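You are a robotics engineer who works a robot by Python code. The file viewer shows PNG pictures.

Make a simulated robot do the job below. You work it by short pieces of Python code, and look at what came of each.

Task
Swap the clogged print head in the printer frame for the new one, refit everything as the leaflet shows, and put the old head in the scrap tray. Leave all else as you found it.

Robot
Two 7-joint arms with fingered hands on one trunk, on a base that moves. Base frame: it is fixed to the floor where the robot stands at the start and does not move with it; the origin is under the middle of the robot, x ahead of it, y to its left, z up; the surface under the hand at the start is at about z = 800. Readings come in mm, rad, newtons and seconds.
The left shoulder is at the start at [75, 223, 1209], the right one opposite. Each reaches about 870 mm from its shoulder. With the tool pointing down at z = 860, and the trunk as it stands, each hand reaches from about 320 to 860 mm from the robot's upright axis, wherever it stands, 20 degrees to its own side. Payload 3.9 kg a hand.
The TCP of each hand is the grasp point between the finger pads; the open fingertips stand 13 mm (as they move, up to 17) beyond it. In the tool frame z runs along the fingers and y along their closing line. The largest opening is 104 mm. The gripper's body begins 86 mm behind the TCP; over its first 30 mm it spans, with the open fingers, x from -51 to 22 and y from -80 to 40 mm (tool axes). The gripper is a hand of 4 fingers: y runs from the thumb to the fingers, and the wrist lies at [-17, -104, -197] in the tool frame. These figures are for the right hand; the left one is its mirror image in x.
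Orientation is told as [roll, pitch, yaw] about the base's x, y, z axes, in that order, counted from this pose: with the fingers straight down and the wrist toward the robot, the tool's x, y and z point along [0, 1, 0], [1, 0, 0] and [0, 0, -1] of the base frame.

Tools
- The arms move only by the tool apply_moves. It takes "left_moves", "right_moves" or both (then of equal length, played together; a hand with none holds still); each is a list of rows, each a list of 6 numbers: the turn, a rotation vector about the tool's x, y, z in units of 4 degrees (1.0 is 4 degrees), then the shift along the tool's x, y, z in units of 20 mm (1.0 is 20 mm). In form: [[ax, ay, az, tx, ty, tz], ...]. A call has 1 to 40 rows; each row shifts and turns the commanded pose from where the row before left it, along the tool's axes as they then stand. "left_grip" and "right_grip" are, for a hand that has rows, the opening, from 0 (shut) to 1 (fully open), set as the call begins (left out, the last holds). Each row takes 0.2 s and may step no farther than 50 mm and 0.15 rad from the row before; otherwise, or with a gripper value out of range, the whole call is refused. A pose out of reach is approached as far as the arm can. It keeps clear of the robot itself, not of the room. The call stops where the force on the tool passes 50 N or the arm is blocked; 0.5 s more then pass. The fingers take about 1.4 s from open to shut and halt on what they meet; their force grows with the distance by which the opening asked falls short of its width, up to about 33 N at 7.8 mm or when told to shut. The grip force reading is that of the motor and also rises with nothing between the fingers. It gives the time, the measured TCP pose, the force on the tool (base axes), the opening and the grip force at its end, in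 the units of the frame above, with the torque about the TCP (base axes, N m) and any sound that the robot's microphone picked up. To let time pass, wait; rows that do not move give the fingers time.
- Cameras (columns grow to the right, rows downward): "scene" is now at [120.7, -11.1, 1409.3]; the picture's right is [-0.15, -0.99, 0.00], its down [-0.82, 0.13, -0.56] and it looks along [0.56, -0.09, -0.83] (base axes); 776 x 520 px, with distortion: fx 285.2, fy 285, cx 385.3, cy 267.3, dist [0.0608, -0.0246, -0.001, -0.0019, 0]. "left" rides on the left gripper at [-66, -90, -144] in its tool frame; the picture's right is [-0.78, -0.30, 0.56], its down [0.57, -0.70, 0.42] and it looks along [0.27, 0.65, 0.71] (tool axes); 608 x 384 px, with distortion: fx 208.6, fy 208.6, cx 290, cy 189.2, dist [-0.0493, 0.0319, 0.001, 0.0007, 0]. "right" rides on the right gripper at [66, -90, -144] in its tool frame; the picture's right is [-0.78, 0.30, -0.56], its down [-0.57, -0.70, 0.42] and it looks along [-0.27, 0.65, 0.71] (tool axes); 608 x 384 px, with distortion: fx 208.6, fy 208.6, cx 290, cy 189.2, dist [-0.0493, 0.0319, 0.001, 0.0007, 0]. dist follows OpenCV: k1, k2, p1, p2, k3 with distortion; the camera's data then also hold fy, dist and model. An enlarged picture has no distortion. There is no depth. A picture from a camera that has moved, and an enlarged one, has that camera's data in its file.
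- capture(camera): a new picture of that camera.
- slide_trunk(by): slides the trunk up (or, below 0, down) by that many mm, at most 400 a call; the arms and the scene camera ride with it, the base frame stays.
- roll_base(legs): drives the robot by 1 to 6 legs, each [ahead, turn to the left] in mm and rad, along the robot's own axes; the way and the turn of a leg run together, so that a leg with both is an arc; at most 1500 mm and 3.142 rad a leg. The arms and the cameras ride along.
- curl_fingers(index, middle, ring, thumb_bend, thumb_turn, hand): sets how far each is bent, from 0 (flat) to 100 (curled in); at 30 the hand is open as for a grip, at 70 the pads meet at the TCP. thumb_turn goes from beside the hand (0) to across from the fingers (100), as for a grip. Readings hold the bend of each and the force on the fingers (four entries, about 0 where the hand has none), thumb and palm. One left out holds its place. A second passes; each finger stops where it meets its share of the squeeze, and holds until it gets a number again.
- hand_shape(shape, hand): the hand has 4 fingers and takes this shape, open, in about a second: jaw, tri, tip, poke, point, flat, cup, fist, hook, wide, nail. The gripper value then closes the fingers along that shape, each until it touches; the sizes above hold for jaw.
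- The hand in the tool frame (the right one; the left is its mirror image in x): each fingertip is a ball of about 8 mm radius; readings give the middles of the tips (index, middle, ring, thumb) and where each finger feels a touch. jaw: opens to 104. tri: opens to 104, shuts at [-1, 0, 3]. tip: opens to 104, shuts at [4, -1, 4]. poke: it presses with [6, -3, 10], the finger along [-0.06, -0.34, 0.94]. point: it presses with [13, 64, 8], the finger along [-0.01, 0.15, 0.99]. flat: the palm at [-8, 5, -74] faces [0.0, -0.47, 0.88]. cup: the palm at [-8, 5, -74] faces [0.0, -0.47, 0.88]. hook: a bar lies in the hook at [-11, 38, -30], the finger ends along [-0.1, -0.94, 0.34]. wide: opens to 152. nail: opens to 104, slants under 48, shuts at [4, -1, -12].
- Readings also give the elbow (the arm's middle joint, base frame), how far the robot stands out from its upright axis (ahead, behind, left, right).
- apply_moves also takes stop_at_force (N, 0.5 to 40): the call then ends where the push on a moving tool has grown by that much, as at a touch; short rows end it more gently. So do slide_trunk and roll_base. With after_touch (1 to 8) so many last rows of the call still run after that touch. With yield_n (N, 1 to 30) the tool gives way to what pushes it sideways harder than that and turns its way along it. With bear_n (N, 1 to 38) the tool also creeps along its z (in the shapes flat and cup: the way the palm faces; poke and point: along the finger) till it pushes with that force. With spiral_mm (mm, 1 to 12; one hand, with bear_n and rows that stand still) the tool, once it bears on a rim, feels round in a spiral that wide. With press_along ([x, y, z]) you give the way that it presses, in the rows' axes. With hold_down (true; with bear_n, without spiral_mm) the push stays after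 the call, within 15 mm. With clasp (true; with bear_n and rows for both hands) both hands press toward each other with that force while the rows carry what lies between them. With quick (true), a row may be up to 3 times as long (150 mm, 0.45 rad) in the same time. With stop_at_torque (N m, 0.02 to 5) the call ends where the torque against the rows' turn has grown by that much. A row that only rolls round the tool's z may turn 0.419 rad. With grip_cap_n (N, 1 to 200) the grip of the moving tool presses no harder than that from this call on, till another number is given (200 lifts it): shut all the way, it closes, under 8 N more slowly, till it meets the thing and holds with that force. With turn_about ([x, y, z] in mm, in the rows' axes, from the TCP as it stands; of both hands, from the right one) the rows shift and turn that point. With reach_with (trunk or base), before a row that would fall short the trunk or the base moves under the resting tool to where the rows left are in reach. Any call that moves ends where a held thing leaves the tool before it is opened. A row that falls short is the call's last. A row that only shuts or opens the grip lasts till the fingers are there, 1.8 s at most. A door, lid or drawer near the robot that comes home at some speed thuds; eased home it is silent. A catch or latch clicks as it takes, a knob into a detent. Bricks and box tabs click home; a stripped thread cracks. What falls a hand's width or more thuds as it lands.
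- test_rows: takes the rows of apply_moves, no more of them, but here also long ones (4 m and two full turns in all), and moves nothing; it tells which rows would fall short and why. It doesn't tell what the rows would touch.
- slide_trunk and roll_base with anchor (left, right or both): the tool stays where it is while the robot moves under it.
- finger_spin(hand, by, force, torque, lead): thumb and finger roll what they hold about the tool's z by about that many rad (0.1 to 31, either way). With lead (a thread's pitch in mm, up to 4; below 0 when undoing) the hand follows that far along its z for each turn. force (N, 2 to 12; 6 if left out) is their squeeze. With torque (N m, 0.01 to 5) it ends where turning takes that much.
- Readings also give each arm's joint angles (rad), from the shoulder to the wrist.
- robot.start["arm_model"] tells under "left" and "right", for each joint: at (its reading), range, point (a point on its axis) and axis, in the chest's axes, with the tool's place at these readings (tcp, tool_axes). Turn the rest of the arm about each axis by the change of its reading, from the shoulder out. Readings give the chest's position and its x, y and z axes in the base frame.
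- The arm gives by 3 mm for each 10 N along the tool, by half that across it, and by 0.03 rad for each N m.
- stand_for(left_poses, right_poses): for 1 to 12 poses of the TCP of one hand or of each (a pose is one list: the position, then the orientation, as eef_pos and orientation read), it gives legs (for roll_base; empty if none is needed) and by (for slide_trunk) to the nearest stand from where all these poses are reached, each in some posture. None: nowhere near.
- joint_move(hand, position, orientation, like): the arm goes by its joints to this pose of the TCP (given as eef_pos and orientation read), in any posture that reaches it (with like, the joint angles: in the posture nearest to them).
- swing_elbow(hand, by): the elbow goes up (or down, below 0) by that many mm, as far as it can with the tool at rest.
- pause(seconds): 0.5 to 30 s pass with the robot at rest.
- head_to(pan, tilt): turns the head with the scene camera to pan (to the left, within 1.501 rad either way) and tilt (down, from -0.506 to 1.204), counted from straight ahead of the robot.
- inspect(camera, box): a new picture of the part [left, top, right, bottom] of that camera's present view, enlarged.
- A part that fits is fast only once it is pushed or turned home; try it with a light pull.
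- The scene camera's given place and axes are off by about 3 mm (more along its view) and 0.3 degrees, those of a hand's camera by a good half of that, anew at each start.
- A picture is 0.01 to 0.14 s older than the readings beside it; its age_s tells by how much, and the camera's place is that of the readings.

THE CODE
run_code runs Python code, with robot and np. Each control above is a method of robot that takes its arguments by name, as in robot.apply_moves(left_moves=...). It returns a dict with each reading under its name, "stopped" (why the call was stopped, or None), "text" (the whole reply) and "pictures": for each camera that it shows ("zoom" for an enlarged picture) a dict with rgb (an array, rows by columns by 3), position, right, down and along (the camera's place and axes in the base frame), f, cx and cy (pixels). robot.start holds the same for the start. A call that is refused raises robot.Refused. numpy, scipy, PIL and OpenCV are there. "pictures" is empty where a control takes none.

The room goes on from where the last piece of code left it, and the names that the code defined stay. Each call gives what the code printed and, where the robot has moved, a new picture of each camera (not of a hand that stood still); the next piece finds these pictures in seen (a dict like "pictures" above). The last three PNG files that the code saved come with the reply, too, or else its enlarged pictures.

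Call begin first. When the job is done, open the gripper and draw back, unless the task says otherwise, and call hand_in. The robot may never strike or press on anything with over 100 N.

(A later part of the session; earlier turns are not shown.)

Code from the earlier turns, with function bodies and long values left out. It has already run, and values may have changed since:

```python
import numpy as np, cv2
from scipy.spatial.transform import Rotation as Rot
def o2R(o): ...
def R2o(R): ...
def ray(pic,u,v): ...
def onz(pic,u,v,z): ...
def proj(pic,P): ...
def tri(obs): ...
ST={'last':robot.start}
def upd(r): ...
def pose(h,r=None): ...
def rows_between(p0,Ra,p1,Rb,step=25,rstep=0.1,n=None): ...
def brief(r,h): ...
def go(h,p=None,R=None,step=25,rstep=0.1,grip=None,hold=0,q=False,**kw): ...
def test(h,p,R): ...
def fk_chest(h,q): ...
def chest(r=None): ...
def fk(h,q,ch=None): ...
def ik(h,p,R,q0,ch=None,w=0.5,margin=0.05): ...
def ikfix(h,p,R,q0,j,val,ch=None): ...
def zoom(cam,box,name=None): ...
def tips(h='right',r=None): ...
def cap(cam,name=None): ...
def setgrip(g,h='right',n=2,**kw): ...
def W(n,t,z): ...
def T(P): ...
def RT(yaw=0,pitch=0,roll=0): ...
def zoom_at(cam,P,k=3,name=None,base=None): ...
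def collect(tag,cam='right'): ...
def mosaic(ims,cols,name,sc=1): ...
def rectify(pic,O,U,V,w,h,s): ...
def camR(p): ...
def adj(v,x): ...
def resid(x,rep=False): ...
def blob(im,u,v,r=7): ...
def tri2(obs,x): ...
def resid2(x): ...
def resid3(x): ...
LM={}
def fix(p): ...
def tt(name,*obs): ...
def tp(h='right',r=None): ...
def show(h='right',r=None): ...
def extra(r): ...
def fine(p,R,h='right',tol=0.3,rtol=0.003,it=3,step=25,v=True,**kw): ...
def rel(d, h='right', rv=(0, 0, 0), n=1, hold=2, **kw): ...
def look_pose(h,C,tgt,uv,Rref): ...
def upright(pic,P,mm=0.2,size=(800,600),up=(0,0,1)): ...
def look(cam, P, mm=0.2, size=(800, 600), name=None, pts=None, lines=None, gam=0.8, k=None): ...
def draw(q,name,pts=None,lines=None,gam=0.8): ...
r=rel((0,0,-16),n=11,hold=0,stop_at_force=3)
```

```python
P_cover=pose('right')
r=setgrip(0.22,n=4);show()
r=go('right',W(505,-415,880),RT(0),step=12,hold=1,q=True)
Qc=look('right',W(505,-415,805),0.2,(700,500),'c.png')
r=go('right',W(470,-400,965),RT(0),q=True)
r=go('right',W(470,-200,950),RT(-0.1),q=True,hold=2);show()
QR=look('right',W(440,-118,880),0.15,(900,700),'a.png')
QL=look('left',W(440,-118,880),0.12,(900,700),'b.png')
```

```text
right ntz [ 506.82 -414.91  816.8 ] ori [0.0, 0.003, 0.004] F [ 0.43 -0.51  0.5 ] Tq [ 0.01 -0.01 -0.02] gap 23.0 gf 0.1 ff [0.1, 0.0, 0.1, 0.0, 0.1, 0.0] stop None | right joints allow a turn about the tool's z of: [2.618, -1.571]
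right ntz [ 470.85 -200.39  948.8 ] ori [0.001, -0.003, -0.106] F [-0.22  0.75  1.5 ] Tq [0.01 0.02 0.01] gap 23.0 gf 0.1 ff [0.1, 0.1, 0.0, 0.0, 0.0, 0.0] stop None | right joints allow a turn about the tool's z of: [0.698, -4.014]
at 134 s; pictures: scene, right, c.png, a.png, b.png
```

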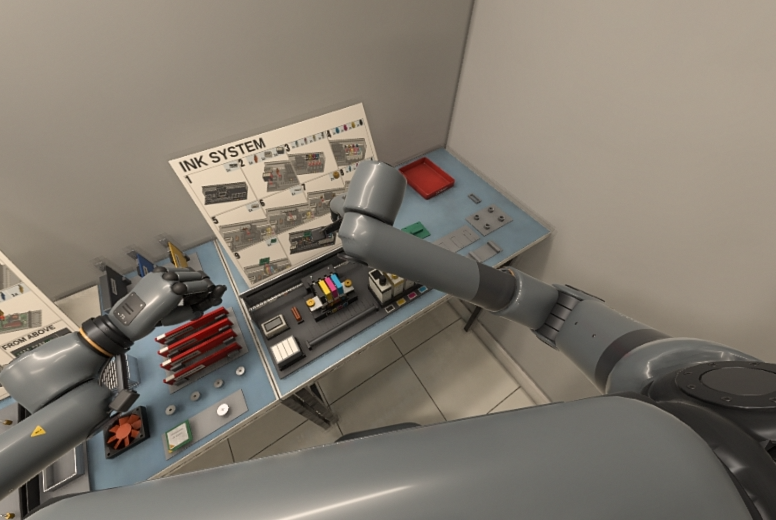

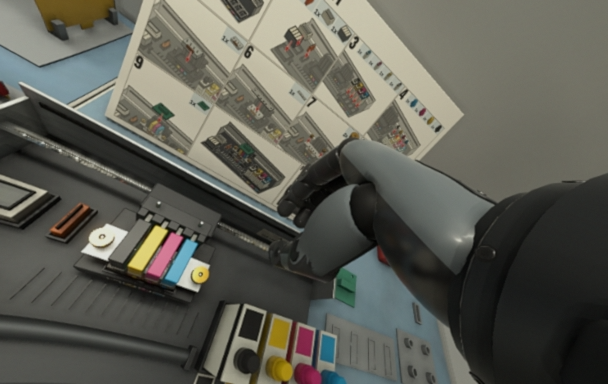

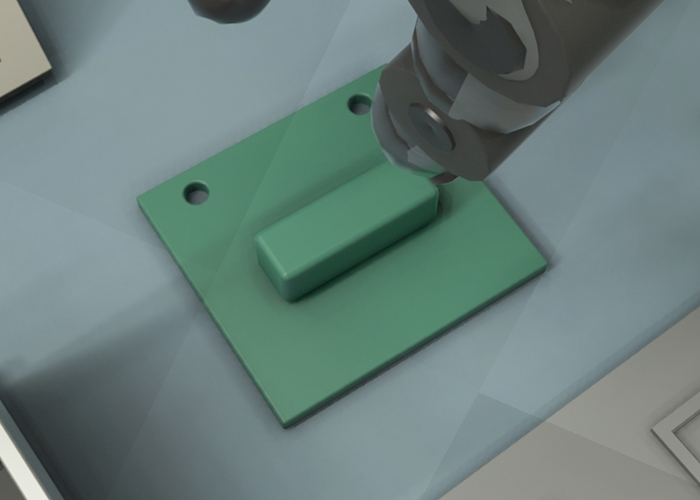

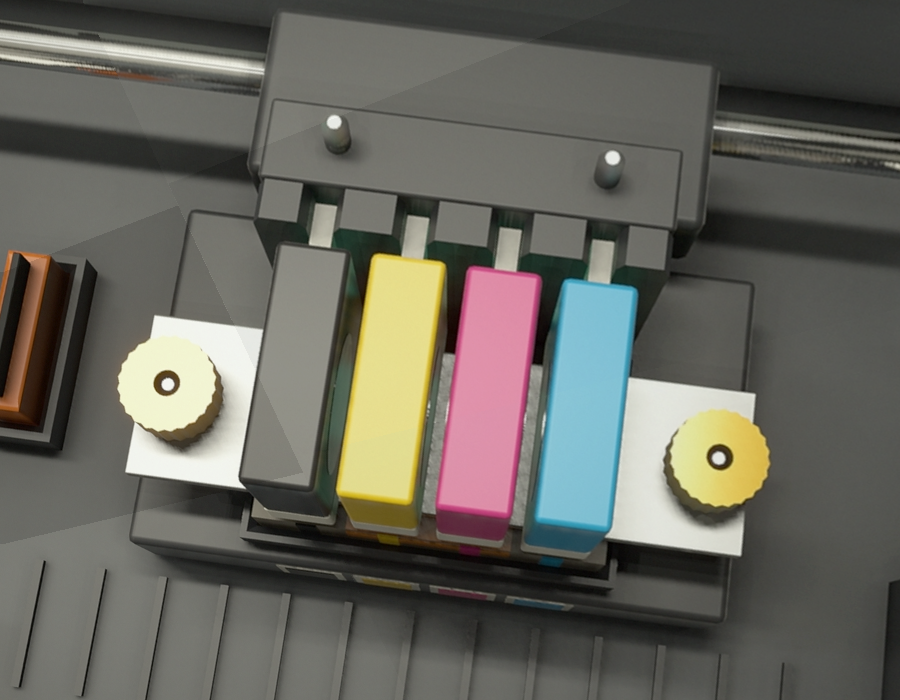

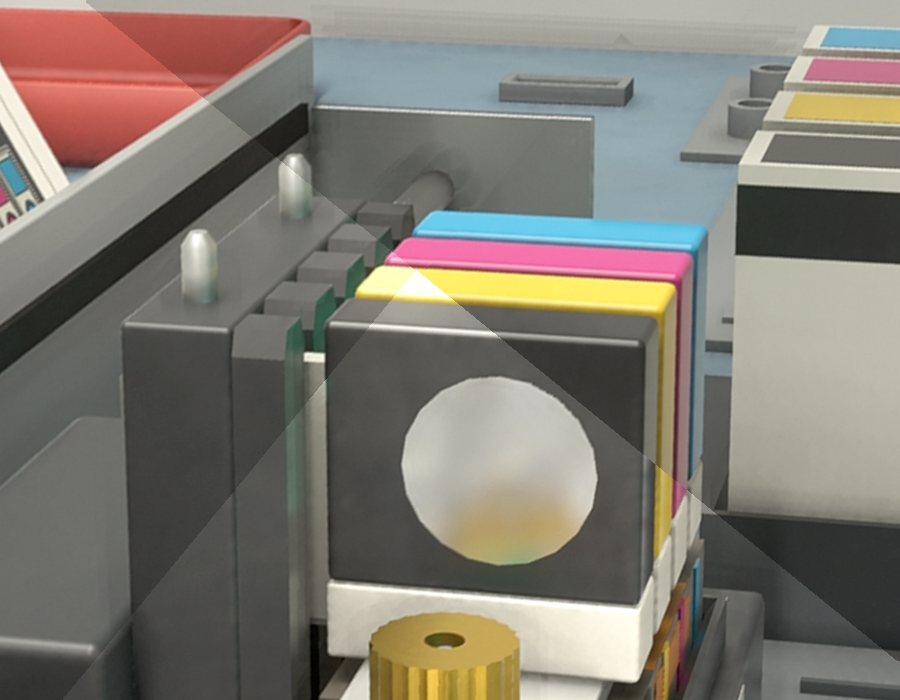

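```python
def oz(q,z,**pts):
    for k,(u,v) in pts.items(): print(k,T(onz(q,u,v,z)),end='; ')
    print()
oz(QR,897.5,pinL=(334,121),pinR=(613,157))
oz(QR,860.5,studL=(168,384),studR=(718,457))
oz(QR,891.2,wBL=(274,99),wBR=(682,151),wFR=(673,228),wFL=(262,178))
oz(QR,891.2,r2BL=(345,188),r2BR=(398,195),r2FR=(393,234),r2FL=(340,228),r3BL=(439,200),r3FL=(435,239),r3FR=(487,246),r4FL=(530,252))
oz(QR,890.5,kBL=(277,241),kBR=(351,250),kFR=(311,489),kFL=(239,481),cBL=(565,278),cBR=(638,287),cFR=(612,532),cFL=(536,523))
oz(QR,886,tBL=(497,227),tBR=(521,230))
def ot(q,t,**pts):
    for k,(u,v) in pts.items():
        o,d=ray(q,u,v);o=T(o);d=T(d);print(k,o+d*(t-o[1])/d[1],end='; ')
    print()
ot(QL,-98,pinL=(199,232));ot(QL,-138,pinR=(294,155));ot(QL,-73.2,studL=(445,640))
ot(QL,-88,wBL=(122,325),wFL=(232,331),ribchamf=(232,358),ribF=(284,361))
ot(QL,-91.5,kB=(327,323),kF=(647,338),kwhiteB=(327,580),kbotB=(327,657),kbotF=(641,683),circT=(499,377),circB=(499,565))
ot(QL,-95.3,tong=(315,352))
QS=look('scene',W(430,-118,865),0.25,(700,560),'a.png')
QR2=look('right',W(455,-104,890),0.06,(900,700),'b.png')
```

```text
pinL [466.93 -97.49 897.5 ]; pinR [ 467.   -137.65  897.5 ]; 
studL [432.67 -72.68 860.5 ]; studR [ 433.05 -162.49  860.5 ]; 
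wBL [471.64 -87.25 891.2 ]; wBR [ 471.82 -147.99  891.2 ]; wFR [ 459.82 -147.9   891.2 ]; wFL [459.17 -87.57 891.2 ]; 
r2BL [459.32 -99.83 891.2 ]; r2BR [ 459.32 -107.65  891.2 ]; r2FR [ 453.32 -107.81  891.2 ]; r2FL [ 453.16 -100.06  891.2 ]; r3BL [ 459.38 -113.68  891.2 ]; r3FL [ 453.41 -113.94  891.2 ]; r3FR [ 453.4  -121.54  891.2 ]; r4FL [ 453.35 -127.81  891.2 ]; 
kBL [450.16 -91.22 890.5 ]; kBR [ 450.29 -102.07  890.5 ]; kFR [ 415.08 -101.9   890.5 ]; kFL [414.81 -91.76 890.5 ]; cBL [ 450.38 -133.31  890.5 ]; cBR [ 450.49 -143.9   890.5 ]; cFR [ 414.92 -144.15  890.5 ]; cFL [ 414.71 -133.57  890.5 ]; 
tBL [ 458.18 -122.53  886.  ]; tBR [ 458.21 -126.12  886.  ]; 
pinL [464.6  -98.   898.18]; 
pinR [ 464.82 -138.    898.3 ]; 
studL [430.38 -73.2  861.68]; 
wBL [470.58 -88.   889.66]; wFL [457.82 -88.   889.8 ]; ribchamf [457.89 -88.   886.68]; ribF [451.92 -88.   886.74]; 
kB [447.93 -91.5  890.36]; kF [412.23 -91.5  890.97]; kwhiteB [448.33 -91.5  859.89]; kbotB [448.46 -91.5  850.42]; kbotF [412.07 -91.5  850.71]; circT [428.48 -91.5  885.45]; circB [428.37 -91.5  863.43]; 
tong [450.42 -95.3  885.73];
at 134 s; pictures: a.png, b.png
```

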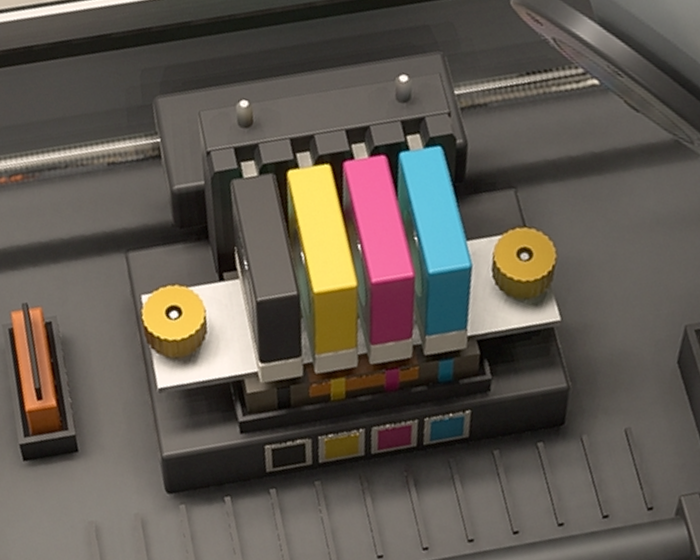

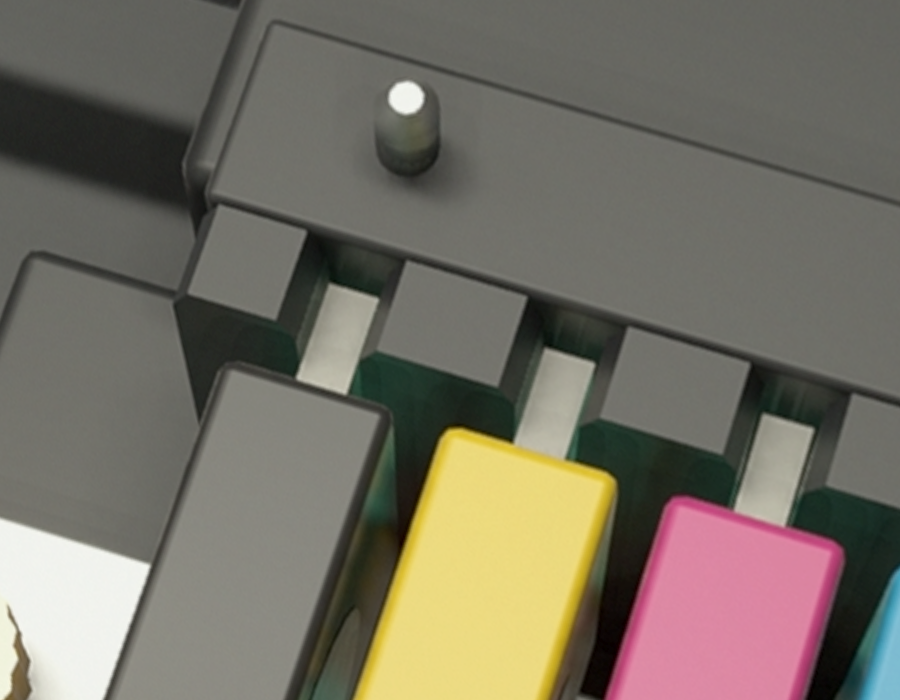

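```python
r=go('right',W(415,-80,960),RT(0),q=True,hold=2)
def tipsW(h='right'):
    p,R=pose(h);return p+tips(h)@R.T
ims=[]
for sh in ['tip','nail']:
    r=upd(robot.hand_shape(shape=sh,hand='right'));r=setgrip(0.35,n=8);show();print(tips())
    tw=tipsW();q=look('left',(tw[0]+tw[3])/2+[0,0,8],0.1,(900,560));ims.append(draw(q,'t.png',pts=[tw[0],tw[3],pose('right')[0]],gam=0.6))
    globals()['Q_'+sh]=(q,tw,pose('right'))
mosaic(ims,1,'a.png')
import os;os.remove('t.png')
```

```text
right ntz [415.8  -80.19 961.3 ] ori [-0.003, -0.001, -0.001] F [ 0.41 -0.07  0.1 ] Tq [-0.02  0.02  0.04] gap 34.7 gf 0.0 ff [0.0, 0.0, 0.0, 0.1, 0.1, 0.1] stop None | right joints allow a turn about the tool's z of: [0.349, -4.363]
[[  8.7  25.6   4.9]
 [-10.9  -3.9 -45.6]
 [-31.   -7.1 -54.1]
 [  0.1 -27.9   2.9]]
right ntz [415.8  -80.19 961.3 ] ori [-0.003, -0.001, -0.001] F [ 0.35 -0.7   0.2 ] Tq [ 0.03  0.02 -0.01] gap 36.6 gf 0.0 ff [0.0, 0.0, 0.0, 0.0, 0.0, 0.1] stop None | right joints allow a turn about the tool's z of: [0.349, -4.363]
[[  9.3  25.  -11.4]
 [-10.9  -2.3 -45.4]
 [-31.   -7.1 -54.1]
 [  1.  -27.1 -12.1]]
at 144 s; pictures: scene, right, a.png
```

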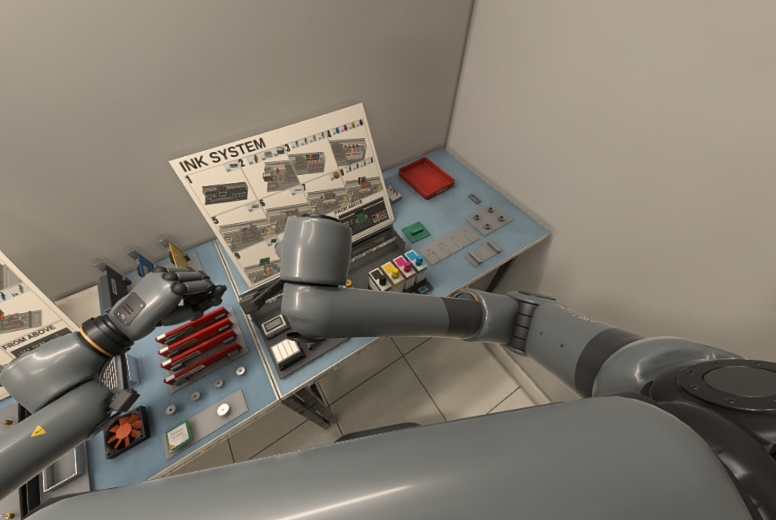

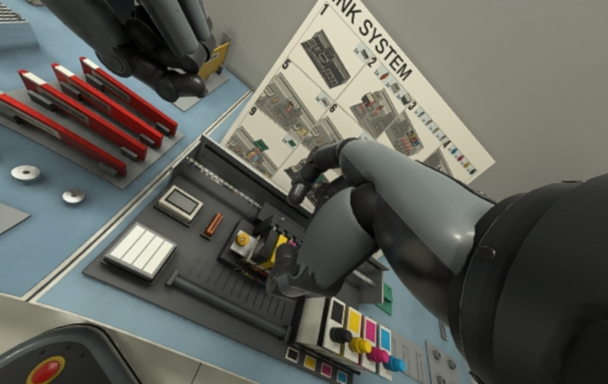

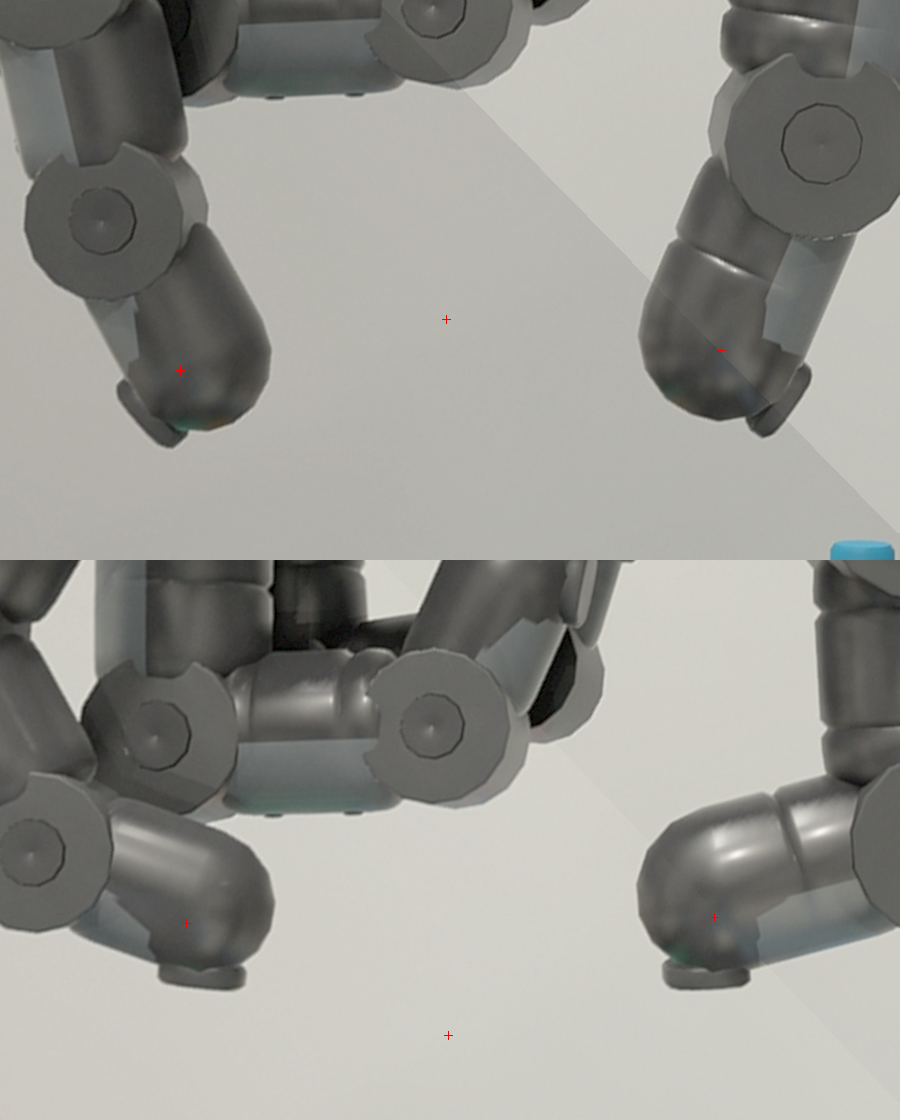

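```python
RB=7.4
def tipI(g): return np.array([8.7,g/2+6.5,4.2])
def tipT(g): return np.array([0.2,-g/2-8.3,2.7])
def pinchR(g,alpha,yaw=0):
    u=tipI(g)-tipT(g);u/=np.linalg.norm(u);zz=np.array([0,0,1.])-u*u[2];zz/=np.linalg.norm(zz);xx=np.cross(u,zz)
    Rz=Rot.from_rotvec([0,0,yaw]).as_matrix()
    uw=Rz@W(np.cos(alpha),0,np.sin(alpha));zw=Rz@W(np.sin(alpha),0,-np.cos(alpha));xw=np.cross(uw,zw)
    return np.array([xw,uw,zw]).T@np.array([xx,u,zz])
DT=dict(K=-97.1,Y=-111.1,M=-125.1,C=-139.1)
al=np.radians(33);Rg=pinchR(40,al);print(R2o(Rg))
r=upd(robot.hand_shape(shape='tip',hand='right'));r=setgrip(0.45,n=6);show();print(tips())
pg=W(452.5,DT['K'],896.7)-Rg@tipI(40);print(T(pg),'wrist',T(pg+Rg@[-17,-104,-197]))
tr=test('right',pg+[0,0,40],Rg)
for v in [0.2,0.5,0.8,1.1]:
    q,e=ikfix('right',pg,Rg,np.array(ST['last']['right_joint angles']),1,v);print('  ',q,round(e,1),T(fk('right',q)[2][3]))
```

```text
[ 0.11 -0.59  0.22]
right ntz [415.8  -80.19 961.3 ] ori [-0.003, -0.001, -0.001] F [ 0.36 -0.92 -0.2 ] Tq [ 0.02  0.01 -0.02] gap 46.4 gf 0.0 ff [0.0, 0.0, 0.0, 0.0, 0.0, 0.0] stop None | right joints allow a turn about the tool's z of: [0.349, -4.363]
[[  8.8  29.7   4.6]
 [-11.3  -2.7 -46.1]
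 [-31.   -7.1 -54.1]
 [ -0.2 -33.2   3.7]]
[ 427.45 -101.64  884.55] wrist [ 228.94 -102.49  987.05]
[432.54  77.17 924.55] every row is in reach
right fingertips at the last pose, as now bent (base frame): [[455.0, 92.0, 938.0], [408.0, 55.0, 959.0], [406.0, 35.0, 962.0], [406.0, 72.0, 903.0]]
   [-0.18  0.2  -1.    1.97 -0.97 -0.78  1.09] 0.0 [ -75.82 -245.79  920.88]
   [ 0.28  0.5  -1.3   2.01 -0.81 -1.12  1.49] 0.0 [  15.38 -369.5   953.06]
   [ 0.85  0.75 -1.74  2.12 -0.6  -1.26  1.96] 28.2 [ 114.89 -454.06 1067.7 ]
   [ 0.87  0.96 -1.74  2.21 -0.64 -1.03  2.04] 76.0 [  81.26 -490.18 1105.83]
at 147 s; pictures: scene, right
```

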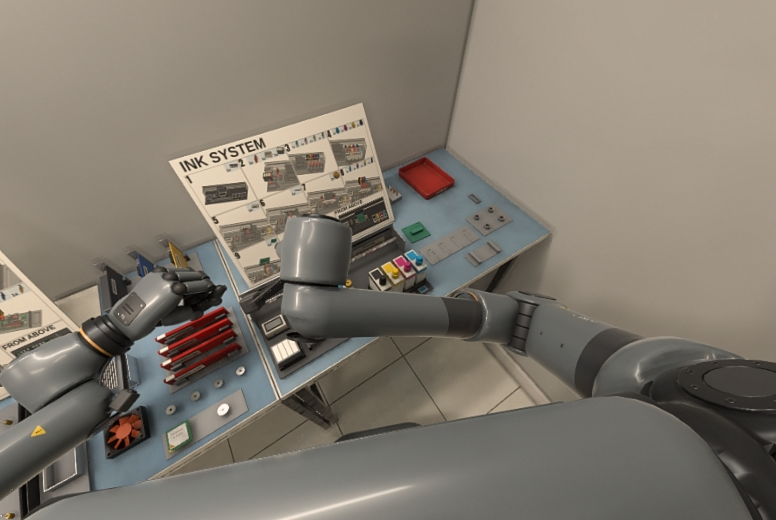

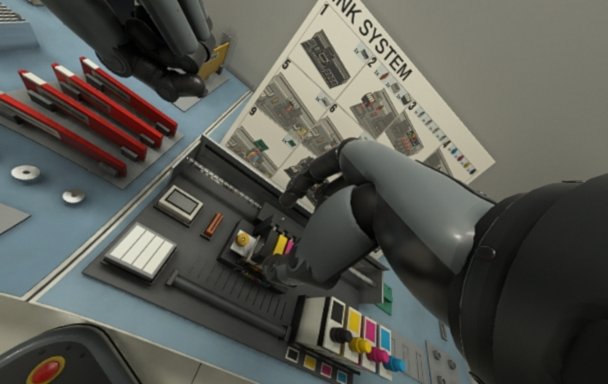

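```python
pg=W(454.0,DT['K'],896.7)-Rg@tipI(46)
r=go('right',pg+[0,0,45],Rg,q=True)
r=fine(pg+[0,0,6],Rg,it=2,step=10,tol=0.6)
print(T(tipsW()[[0,3]]));p,R=pose('right');print(T(p+R@tipI(46)),T(p+R@tipT(46)))
QL=look('left',W(432,-97,885),0.11,(900,700),'a.png',gam=0.7)
QR=look('right',W(432,-97,885),0.12,(800,700),'b.png',pts=list(LM.values())[:4],gam=0.7)
```

```text
right ntz [ 425.67 -102.14  889.  ] ori [0.103, -0.593, -0.191] F [0.42 0.47 0.3 ] Tq [ 0.    0.   -0.01] gap 46.4 gf 0.1 ff [0.1, 0.0, 0.0, 0.0, 0.0, 0.0] stop None | right joints allow a turn about the tool's z of: [1.222, -2.967]
[[453.61 -98.15 902.55]
 [400.7  -97.13 867.38]]
[453.21 -98.21 902.76] [401.73 -97.03 869.3 ]
at 151 s; pictures: scene, right, a.png, b.png
```

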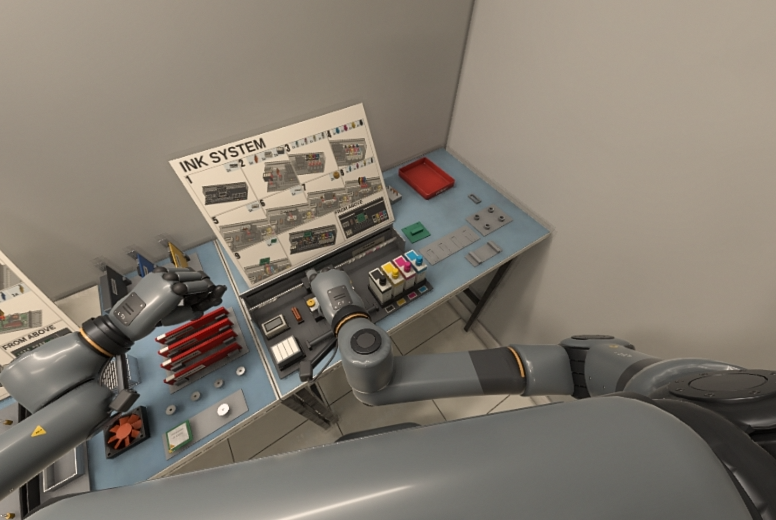

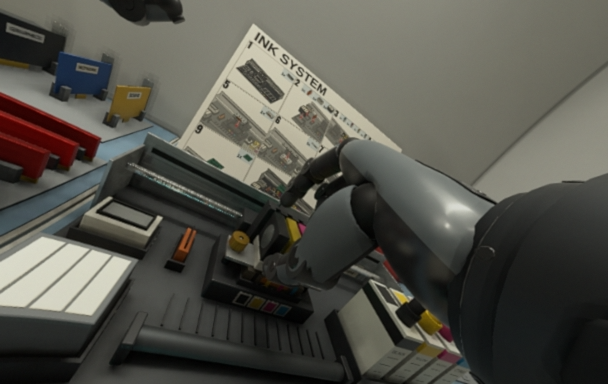

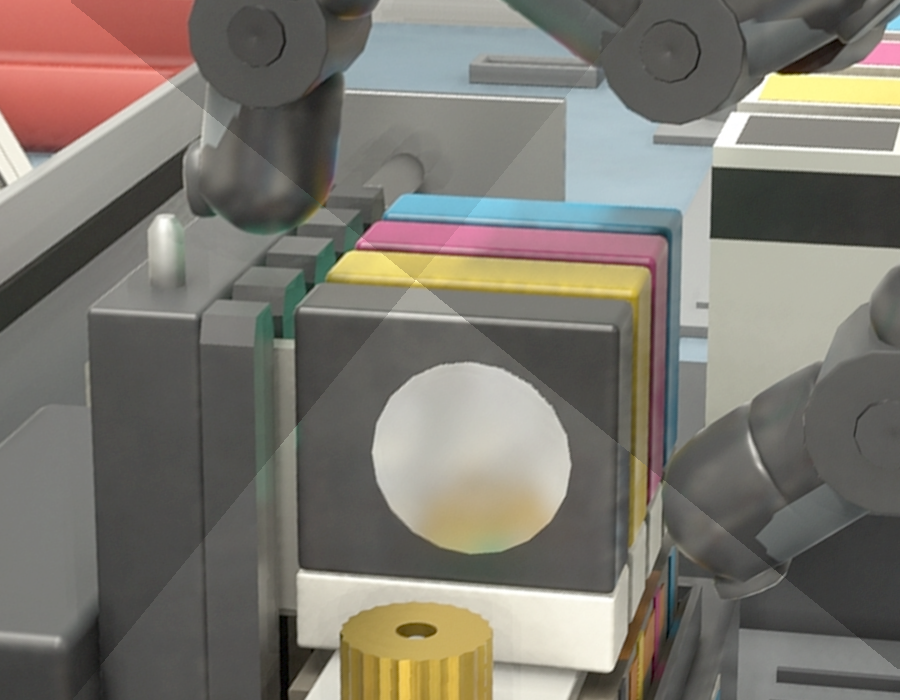

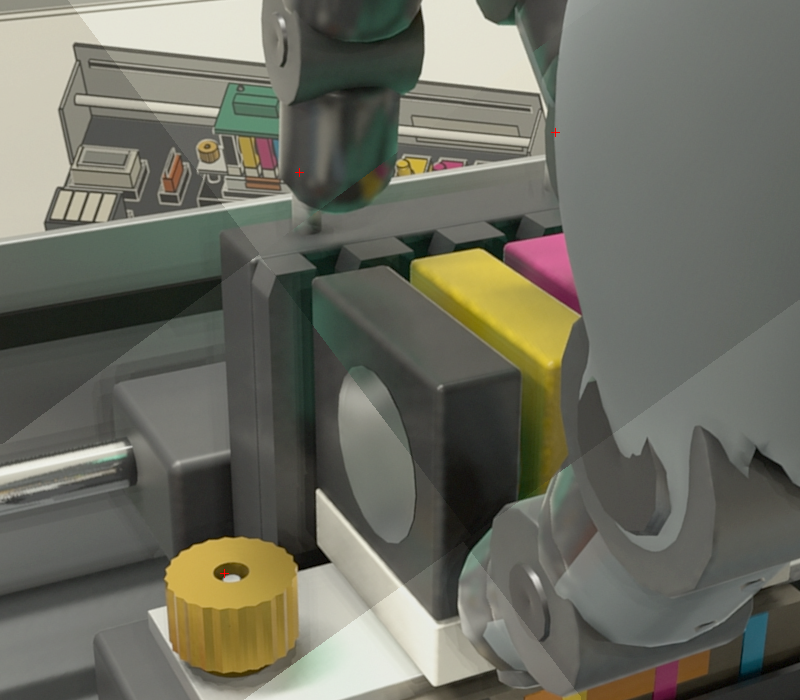

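```python
r=rel((0,0,-9),n=9,hold=0,stop_at_force=2.5);show()
p,R=pose('right');print(T(p+R@tipI(46)),T(p+R@tipT(46)))
r=setgrip(0.0,n=6,grip_cap_n=10);show();print(tips(),T(tipsW()[[0,3]]))
QL=look('left',W(432,-97,885),0.11,(900,700),'a.png',gam=0.7)
```

```text
right ntz [ 426.05 -101.76  881.2 ] ori [0.102, -0.593, -0.189] F [-0.68  0.19  1.  ] Tq [-0.02 -0.04  0.03] gap 46.6 gf 0.1 ff [1.0, 0.0, 0.1, 0.0, 0.1, 0.0] stop None | right joints allow a turn about the tool's z of: [1.222, -3.142]
[453.59 -97.78 894.96] [402.11 -96.7  861.5 ]
right ntz [ 426.   -100.87  884.1 ] ori [0.103, -0.599, -0.19] F [ 0.25 -0.43  2.9 ] Tq [ 0.04 -0.11  0.02] gap 39.2 gf 4.9 ff [4.7, 0.1, 0.1, 0.0, 2.2, 0.0] stop None | right joints allow a turn about the tool's z of: [1.222, -3.142]
[[  8.6  26.9   4.2]
 [-10.6  -2.9 -50.7]
 [-29.7  -5.6 -59. ]
 [  0.2 -26.6   3. ]] [[451.34 -96.59 896.55]
 [406.16 -96.54 866.65]]
at 155 s; pictures: scene, right, a.png
```

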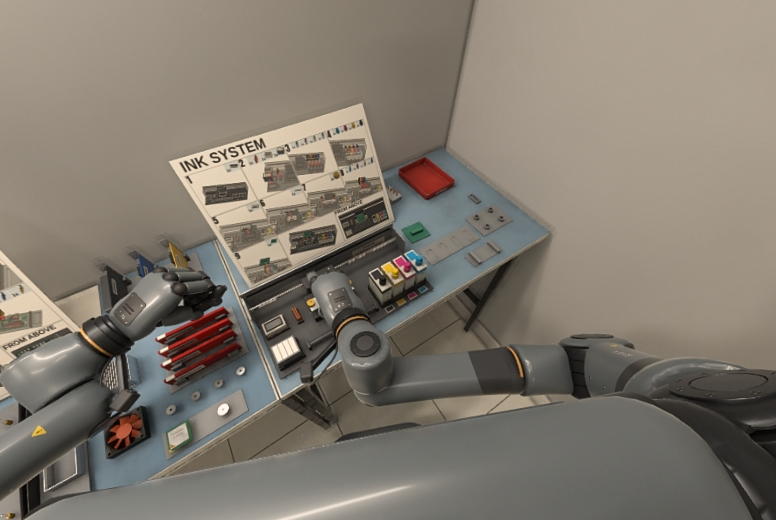

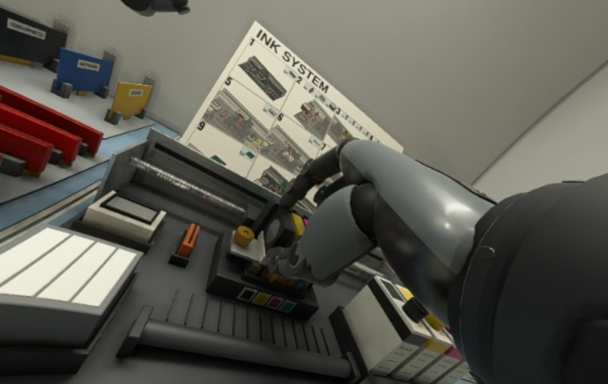

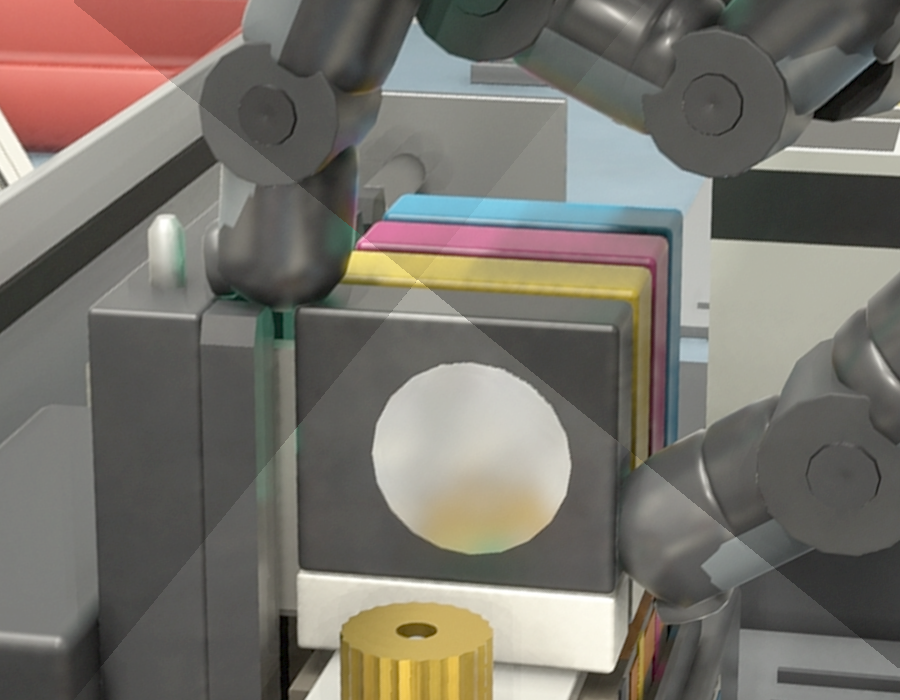

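```python
r=upd(robot.pause(seconds=1.0));show();print(tips())
r=rel((0,0,4),n=4,hold=2);show();print(tips())
QL=look('left',W(432,-97,885),0.11,(900,700),'a.png',gam=0.7)
```

```text
right ntz [ 426.   -100.87  884.1 ] ori [0.103, -0.599, -0.19] F [ 0.35 -0.7   3.8 ] Tq [-0.03 -0.12  0.01] gap 39.2 gf 5.1 ff [4.7, 0.0, 0.0, 0.0, 2.1, 0.0] stop None | 
[[  8.6  26.9   4.2]
 [-10.6  -2.9 -50.7]
 [-29.7  -5.6 -59. ]
 [  0.2 -26.6   3. ]]
right ntz [ 425.76 -101.42  885.2 ] ori [0.103, -0.592, -0.19] F [-1.94  0.3   0.1 ] Tq [ 0.04 -0.04 -0.02] gap 35.9 gf 5.3 ff [2.3, 0.0, 0.1, 0.0, 3.5, 0.1] stop None | right joints allow a turn about the tool's z of: [1.222, -2.967]
[[  8.2  24.5   4.3]
 [-10.6  -2.9 -50.7]
 [-29.7  -5.6 -59. ]
 [  0.7 -25.3   3.1]]
at 157 s; pictures: scene, right, a.png
```

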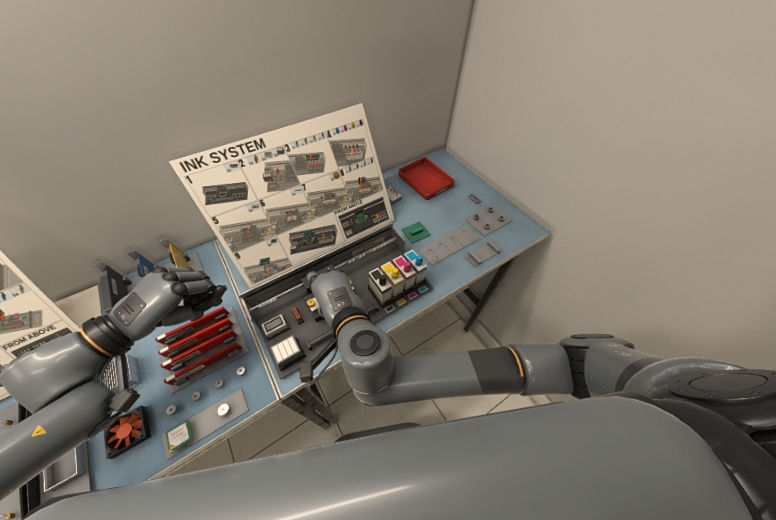

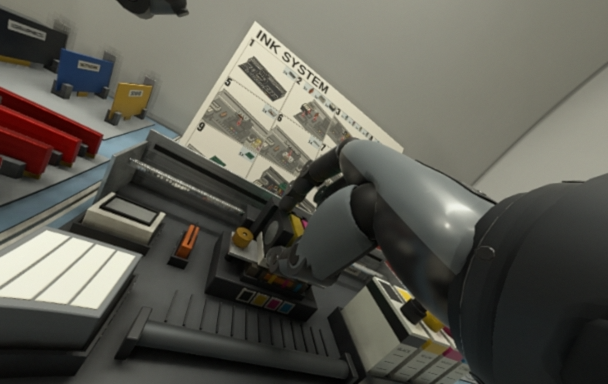

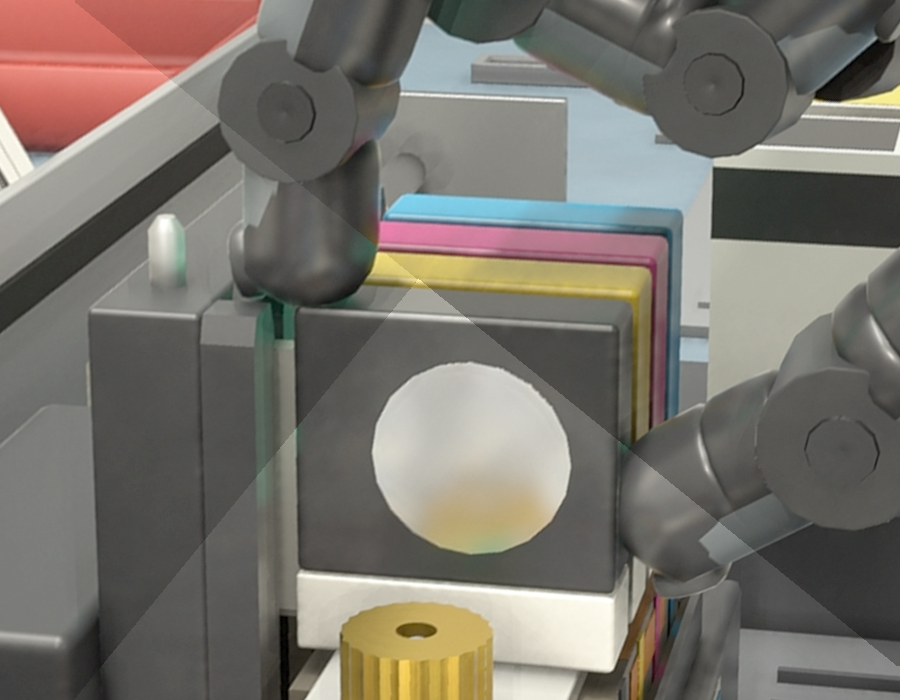

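```python
r=setgrip(0.45,n=4)
r=rel((0,0,50),n=4,hold=0)
r=go('right',W(420,-110,965),RT(1.4),q=True,hold=2);show()
r=upd(robot.hand_shape(shape='nail',hand='right'));r=setgrip(0.38,n=8);print(tips())
tw=tipsW();q1=look('left',tw[0]+[0,0,-2],0.06,(700,500));i1=draw(q1,'t.png',gam=0.55)
r=upd(robot.hand_shape(shape='tip',hand='right'));r=setgrip(0.38,n=8);print(tips())
tw=tipsW();q2=look('left',tw[0]+[0,0,-2],0.06,(700,500));i2=draw(q2,'t.png',gam=0.55)
mosaic([i1,i2],2,'a.png');os.remove('t.png')
```

```text
right ntz [ 421.69 -110.77  964.6 ] ori [0.001, 0.0, 1.402] F [ 0.1  -0.26 -0.6 ] Tq [-0.02 -0.01  0.03] gap 46.5 gf 0.1 ff [0.0, 0.1, 0.1, 0.0, 0.0, 0.0] stop None | right joints allow a turn about the tool's z of: [2.967, -2.967]
[[ 10.3  25.7 -11.8]
 [-11.   -2.7 -44.9]
 [-30.3  -7.6 -54.6]
 [  0.2 -28.1 -13.3]]
[[  9.1  26.2   4.4]
 [-10.6  -3.8 -45. ]
 [-29.8  -7.5 -51.9]
 [ -0.4 -28.6   2.6]]
at 171 s; pictures: scene, right, a.png
```

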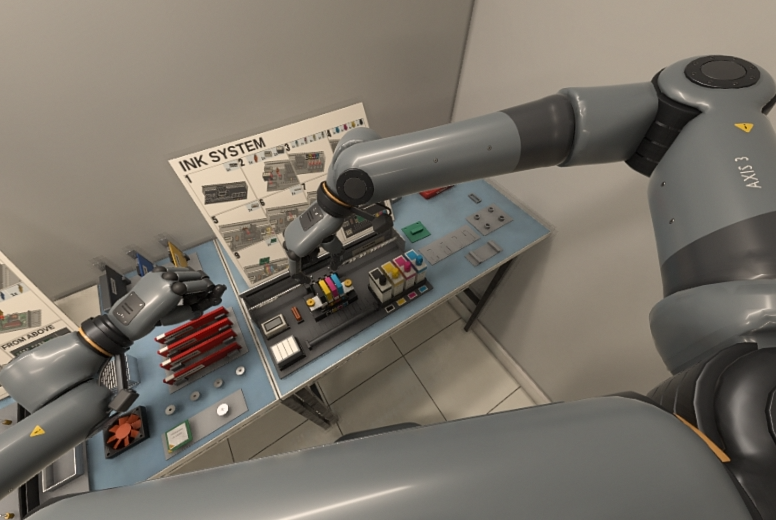

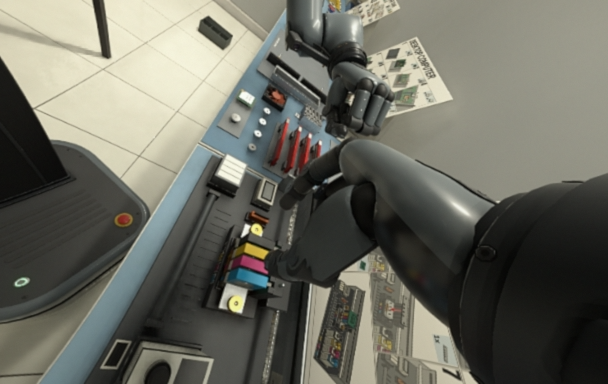

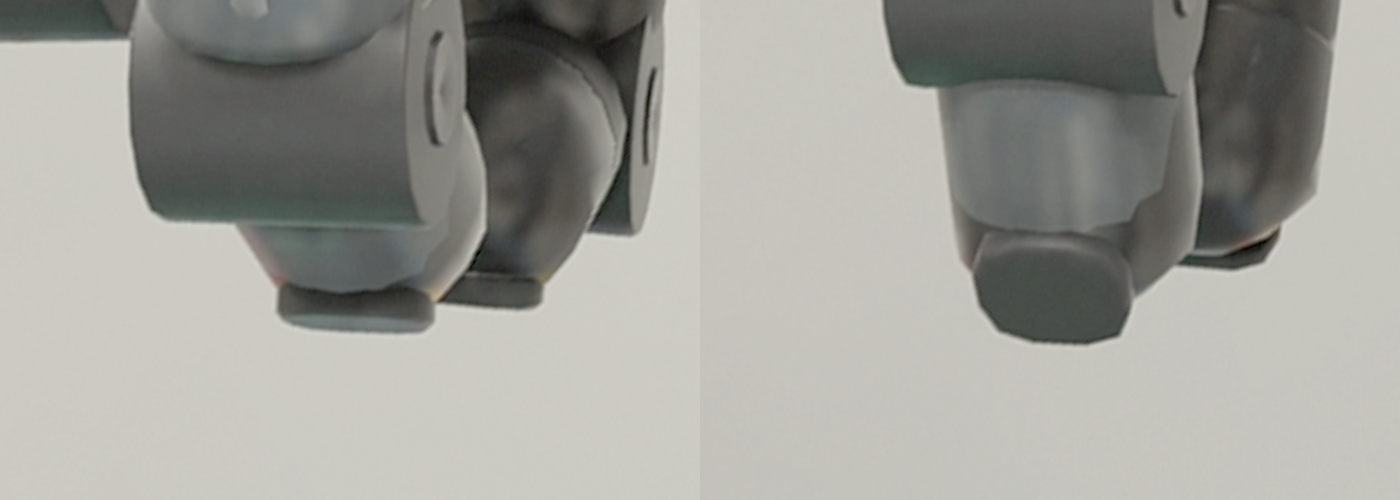

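```python
# local calibration of the left camera from landmarks (small rotation)
XL=np.zeros(6)
def intool(Qs,u,v,xt):
    q,tw,(p,R)=Qs;o,d=ray(q,u,v);o=R.T@(o+W(0.85,0,-0.8)-p);d=R.T@d;return o+d*(xt-o[0])/d[0]
print('nail shape',intool(Q_nail,245,430,9.3),intool(Q_nail,663,430,0.6),'balls',intool(Q_nail,200,340,9.3),intool(Q_nail,712,332,0.6))
print('tip shape',intool(Q_tip,170,448,8.7),intool(Q_tip,765,438,0.2),'balls',intool(Q_tip,197,356,8.7),intool(Q_tip,714,344,0.2))
r=upd(robot.hand_shape(shape='nail',hand='right'));r=setgrip(0.42,n=6)
r=go('right',W(420,-110,965),RT(0),q=True,hold=2);show();print(tips(),ST['last']['right_joint angles'])
```

```text
nail shape [ 9.3  19.8  -3.98] [  0.6  -21.09  -3.94] balls [  9.3   24.44 -12.94] [  0.6  -26.01 -13.76]
tip shape [ 8.7  27.47 13.6 ] [  0.2  -31.49  12.43] balls [ 8.7  24.65  4.32] [  0.2  -26.37   3.09]
right ntz [ 419.71 -109.58  965.  ] ori [-0.001, -0.001, 0.002] F [0.28 0.64 0.2 ] Tq [-0.03 -0.01  0.01] gap 43.7 gf 0.1 ff [0.0, 0.0, 0.0, 0.1, 0.1, 0.0] stop None | right joints allow a turn about the tool's z of: [1.571, -1.047]
[[ 10.3  27.9 -11.9]
 [-11.   -3.7 -46. ]
 [-29.7  -7.  -53.9]
 [  1.  -30.8 -13. ]] [1.408, 0.794, -1.58, 2.332, 0.656, -1.288, 1.616]
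at 178 s; pictures: scene, right
```

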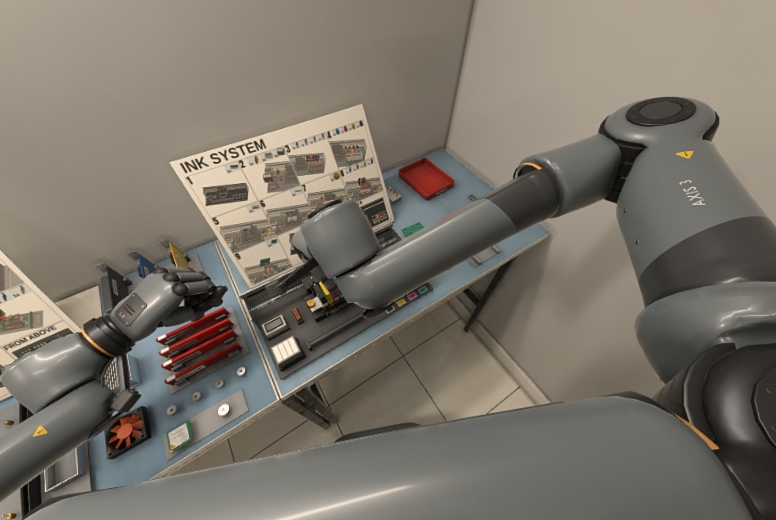

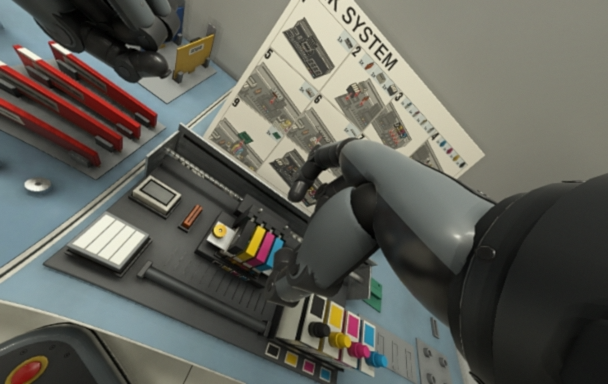

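```python
r=upd(robot.swing_elbow(hand='right',by=-(ST['last']['right_elbow'][2]-985)));print(r['right_joint angles'],r['right_elbow'])
def nailI(g): return np.array([9.5,g/2+1.5,-4.0])
def nailT(g): return np.array([0.7,-g/2-2.8,-3.9])
def tiltR(alpha,psi): return Rot.from_rotvec(-W(0,1,0)*np.radians(alpha)).as_matrix()@RT(np.radians(psi))
Rg=tiltR(20,-8)
pg=W(452.6,DT['Y']+1.7,890)-Rg@nailI(43.7);print(T(pg),T(pg+Rg@nailT(43.7)))
r=go('right',pg+[0,0,40],Rg,q=True)
r=fine(pg+[0,0,5],Rg,it=2,step=10,tol=0.6)
p,R=pose('right');print(T(p+R@nailI(43.7)),T(p+R@nailT(43.7)))
QL=look('left',W(432,-111,890),0.1,(900,600),'a.png',gam=0.7)
QR=look('right',W(440,-111,890),0.1,(800,700),'b.png',pts=list(LM.values())[:4],gam=0.7)
```

```text
[0.618, 0.375, -1.014, 2.238, 0.244, -1.719, 0.956] [262.5, -286.0, 991.7]
[ 431.   -115.56  877.88] [ 406.82 -111.43  873.23]
right ntz [ 432.13 -115.85  882.8 ] ori [0.046, -0.341, -0.147] F [ 0.2 -0.3  0.3] Tq [-0.01  0.02  0.03] gap 43.7 gf 0.0 ff [0.0, 0.0, 0.1, 0.0, 0.0, 0.1] stop None | right joints allow a turn about the tool's z of: [1.047, -1.745]
[ 453.8  -109.66  894.79] [ 407.93 -111.75  878.26]
at 183 s; pictures: scene, right, a.png, b.png
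```

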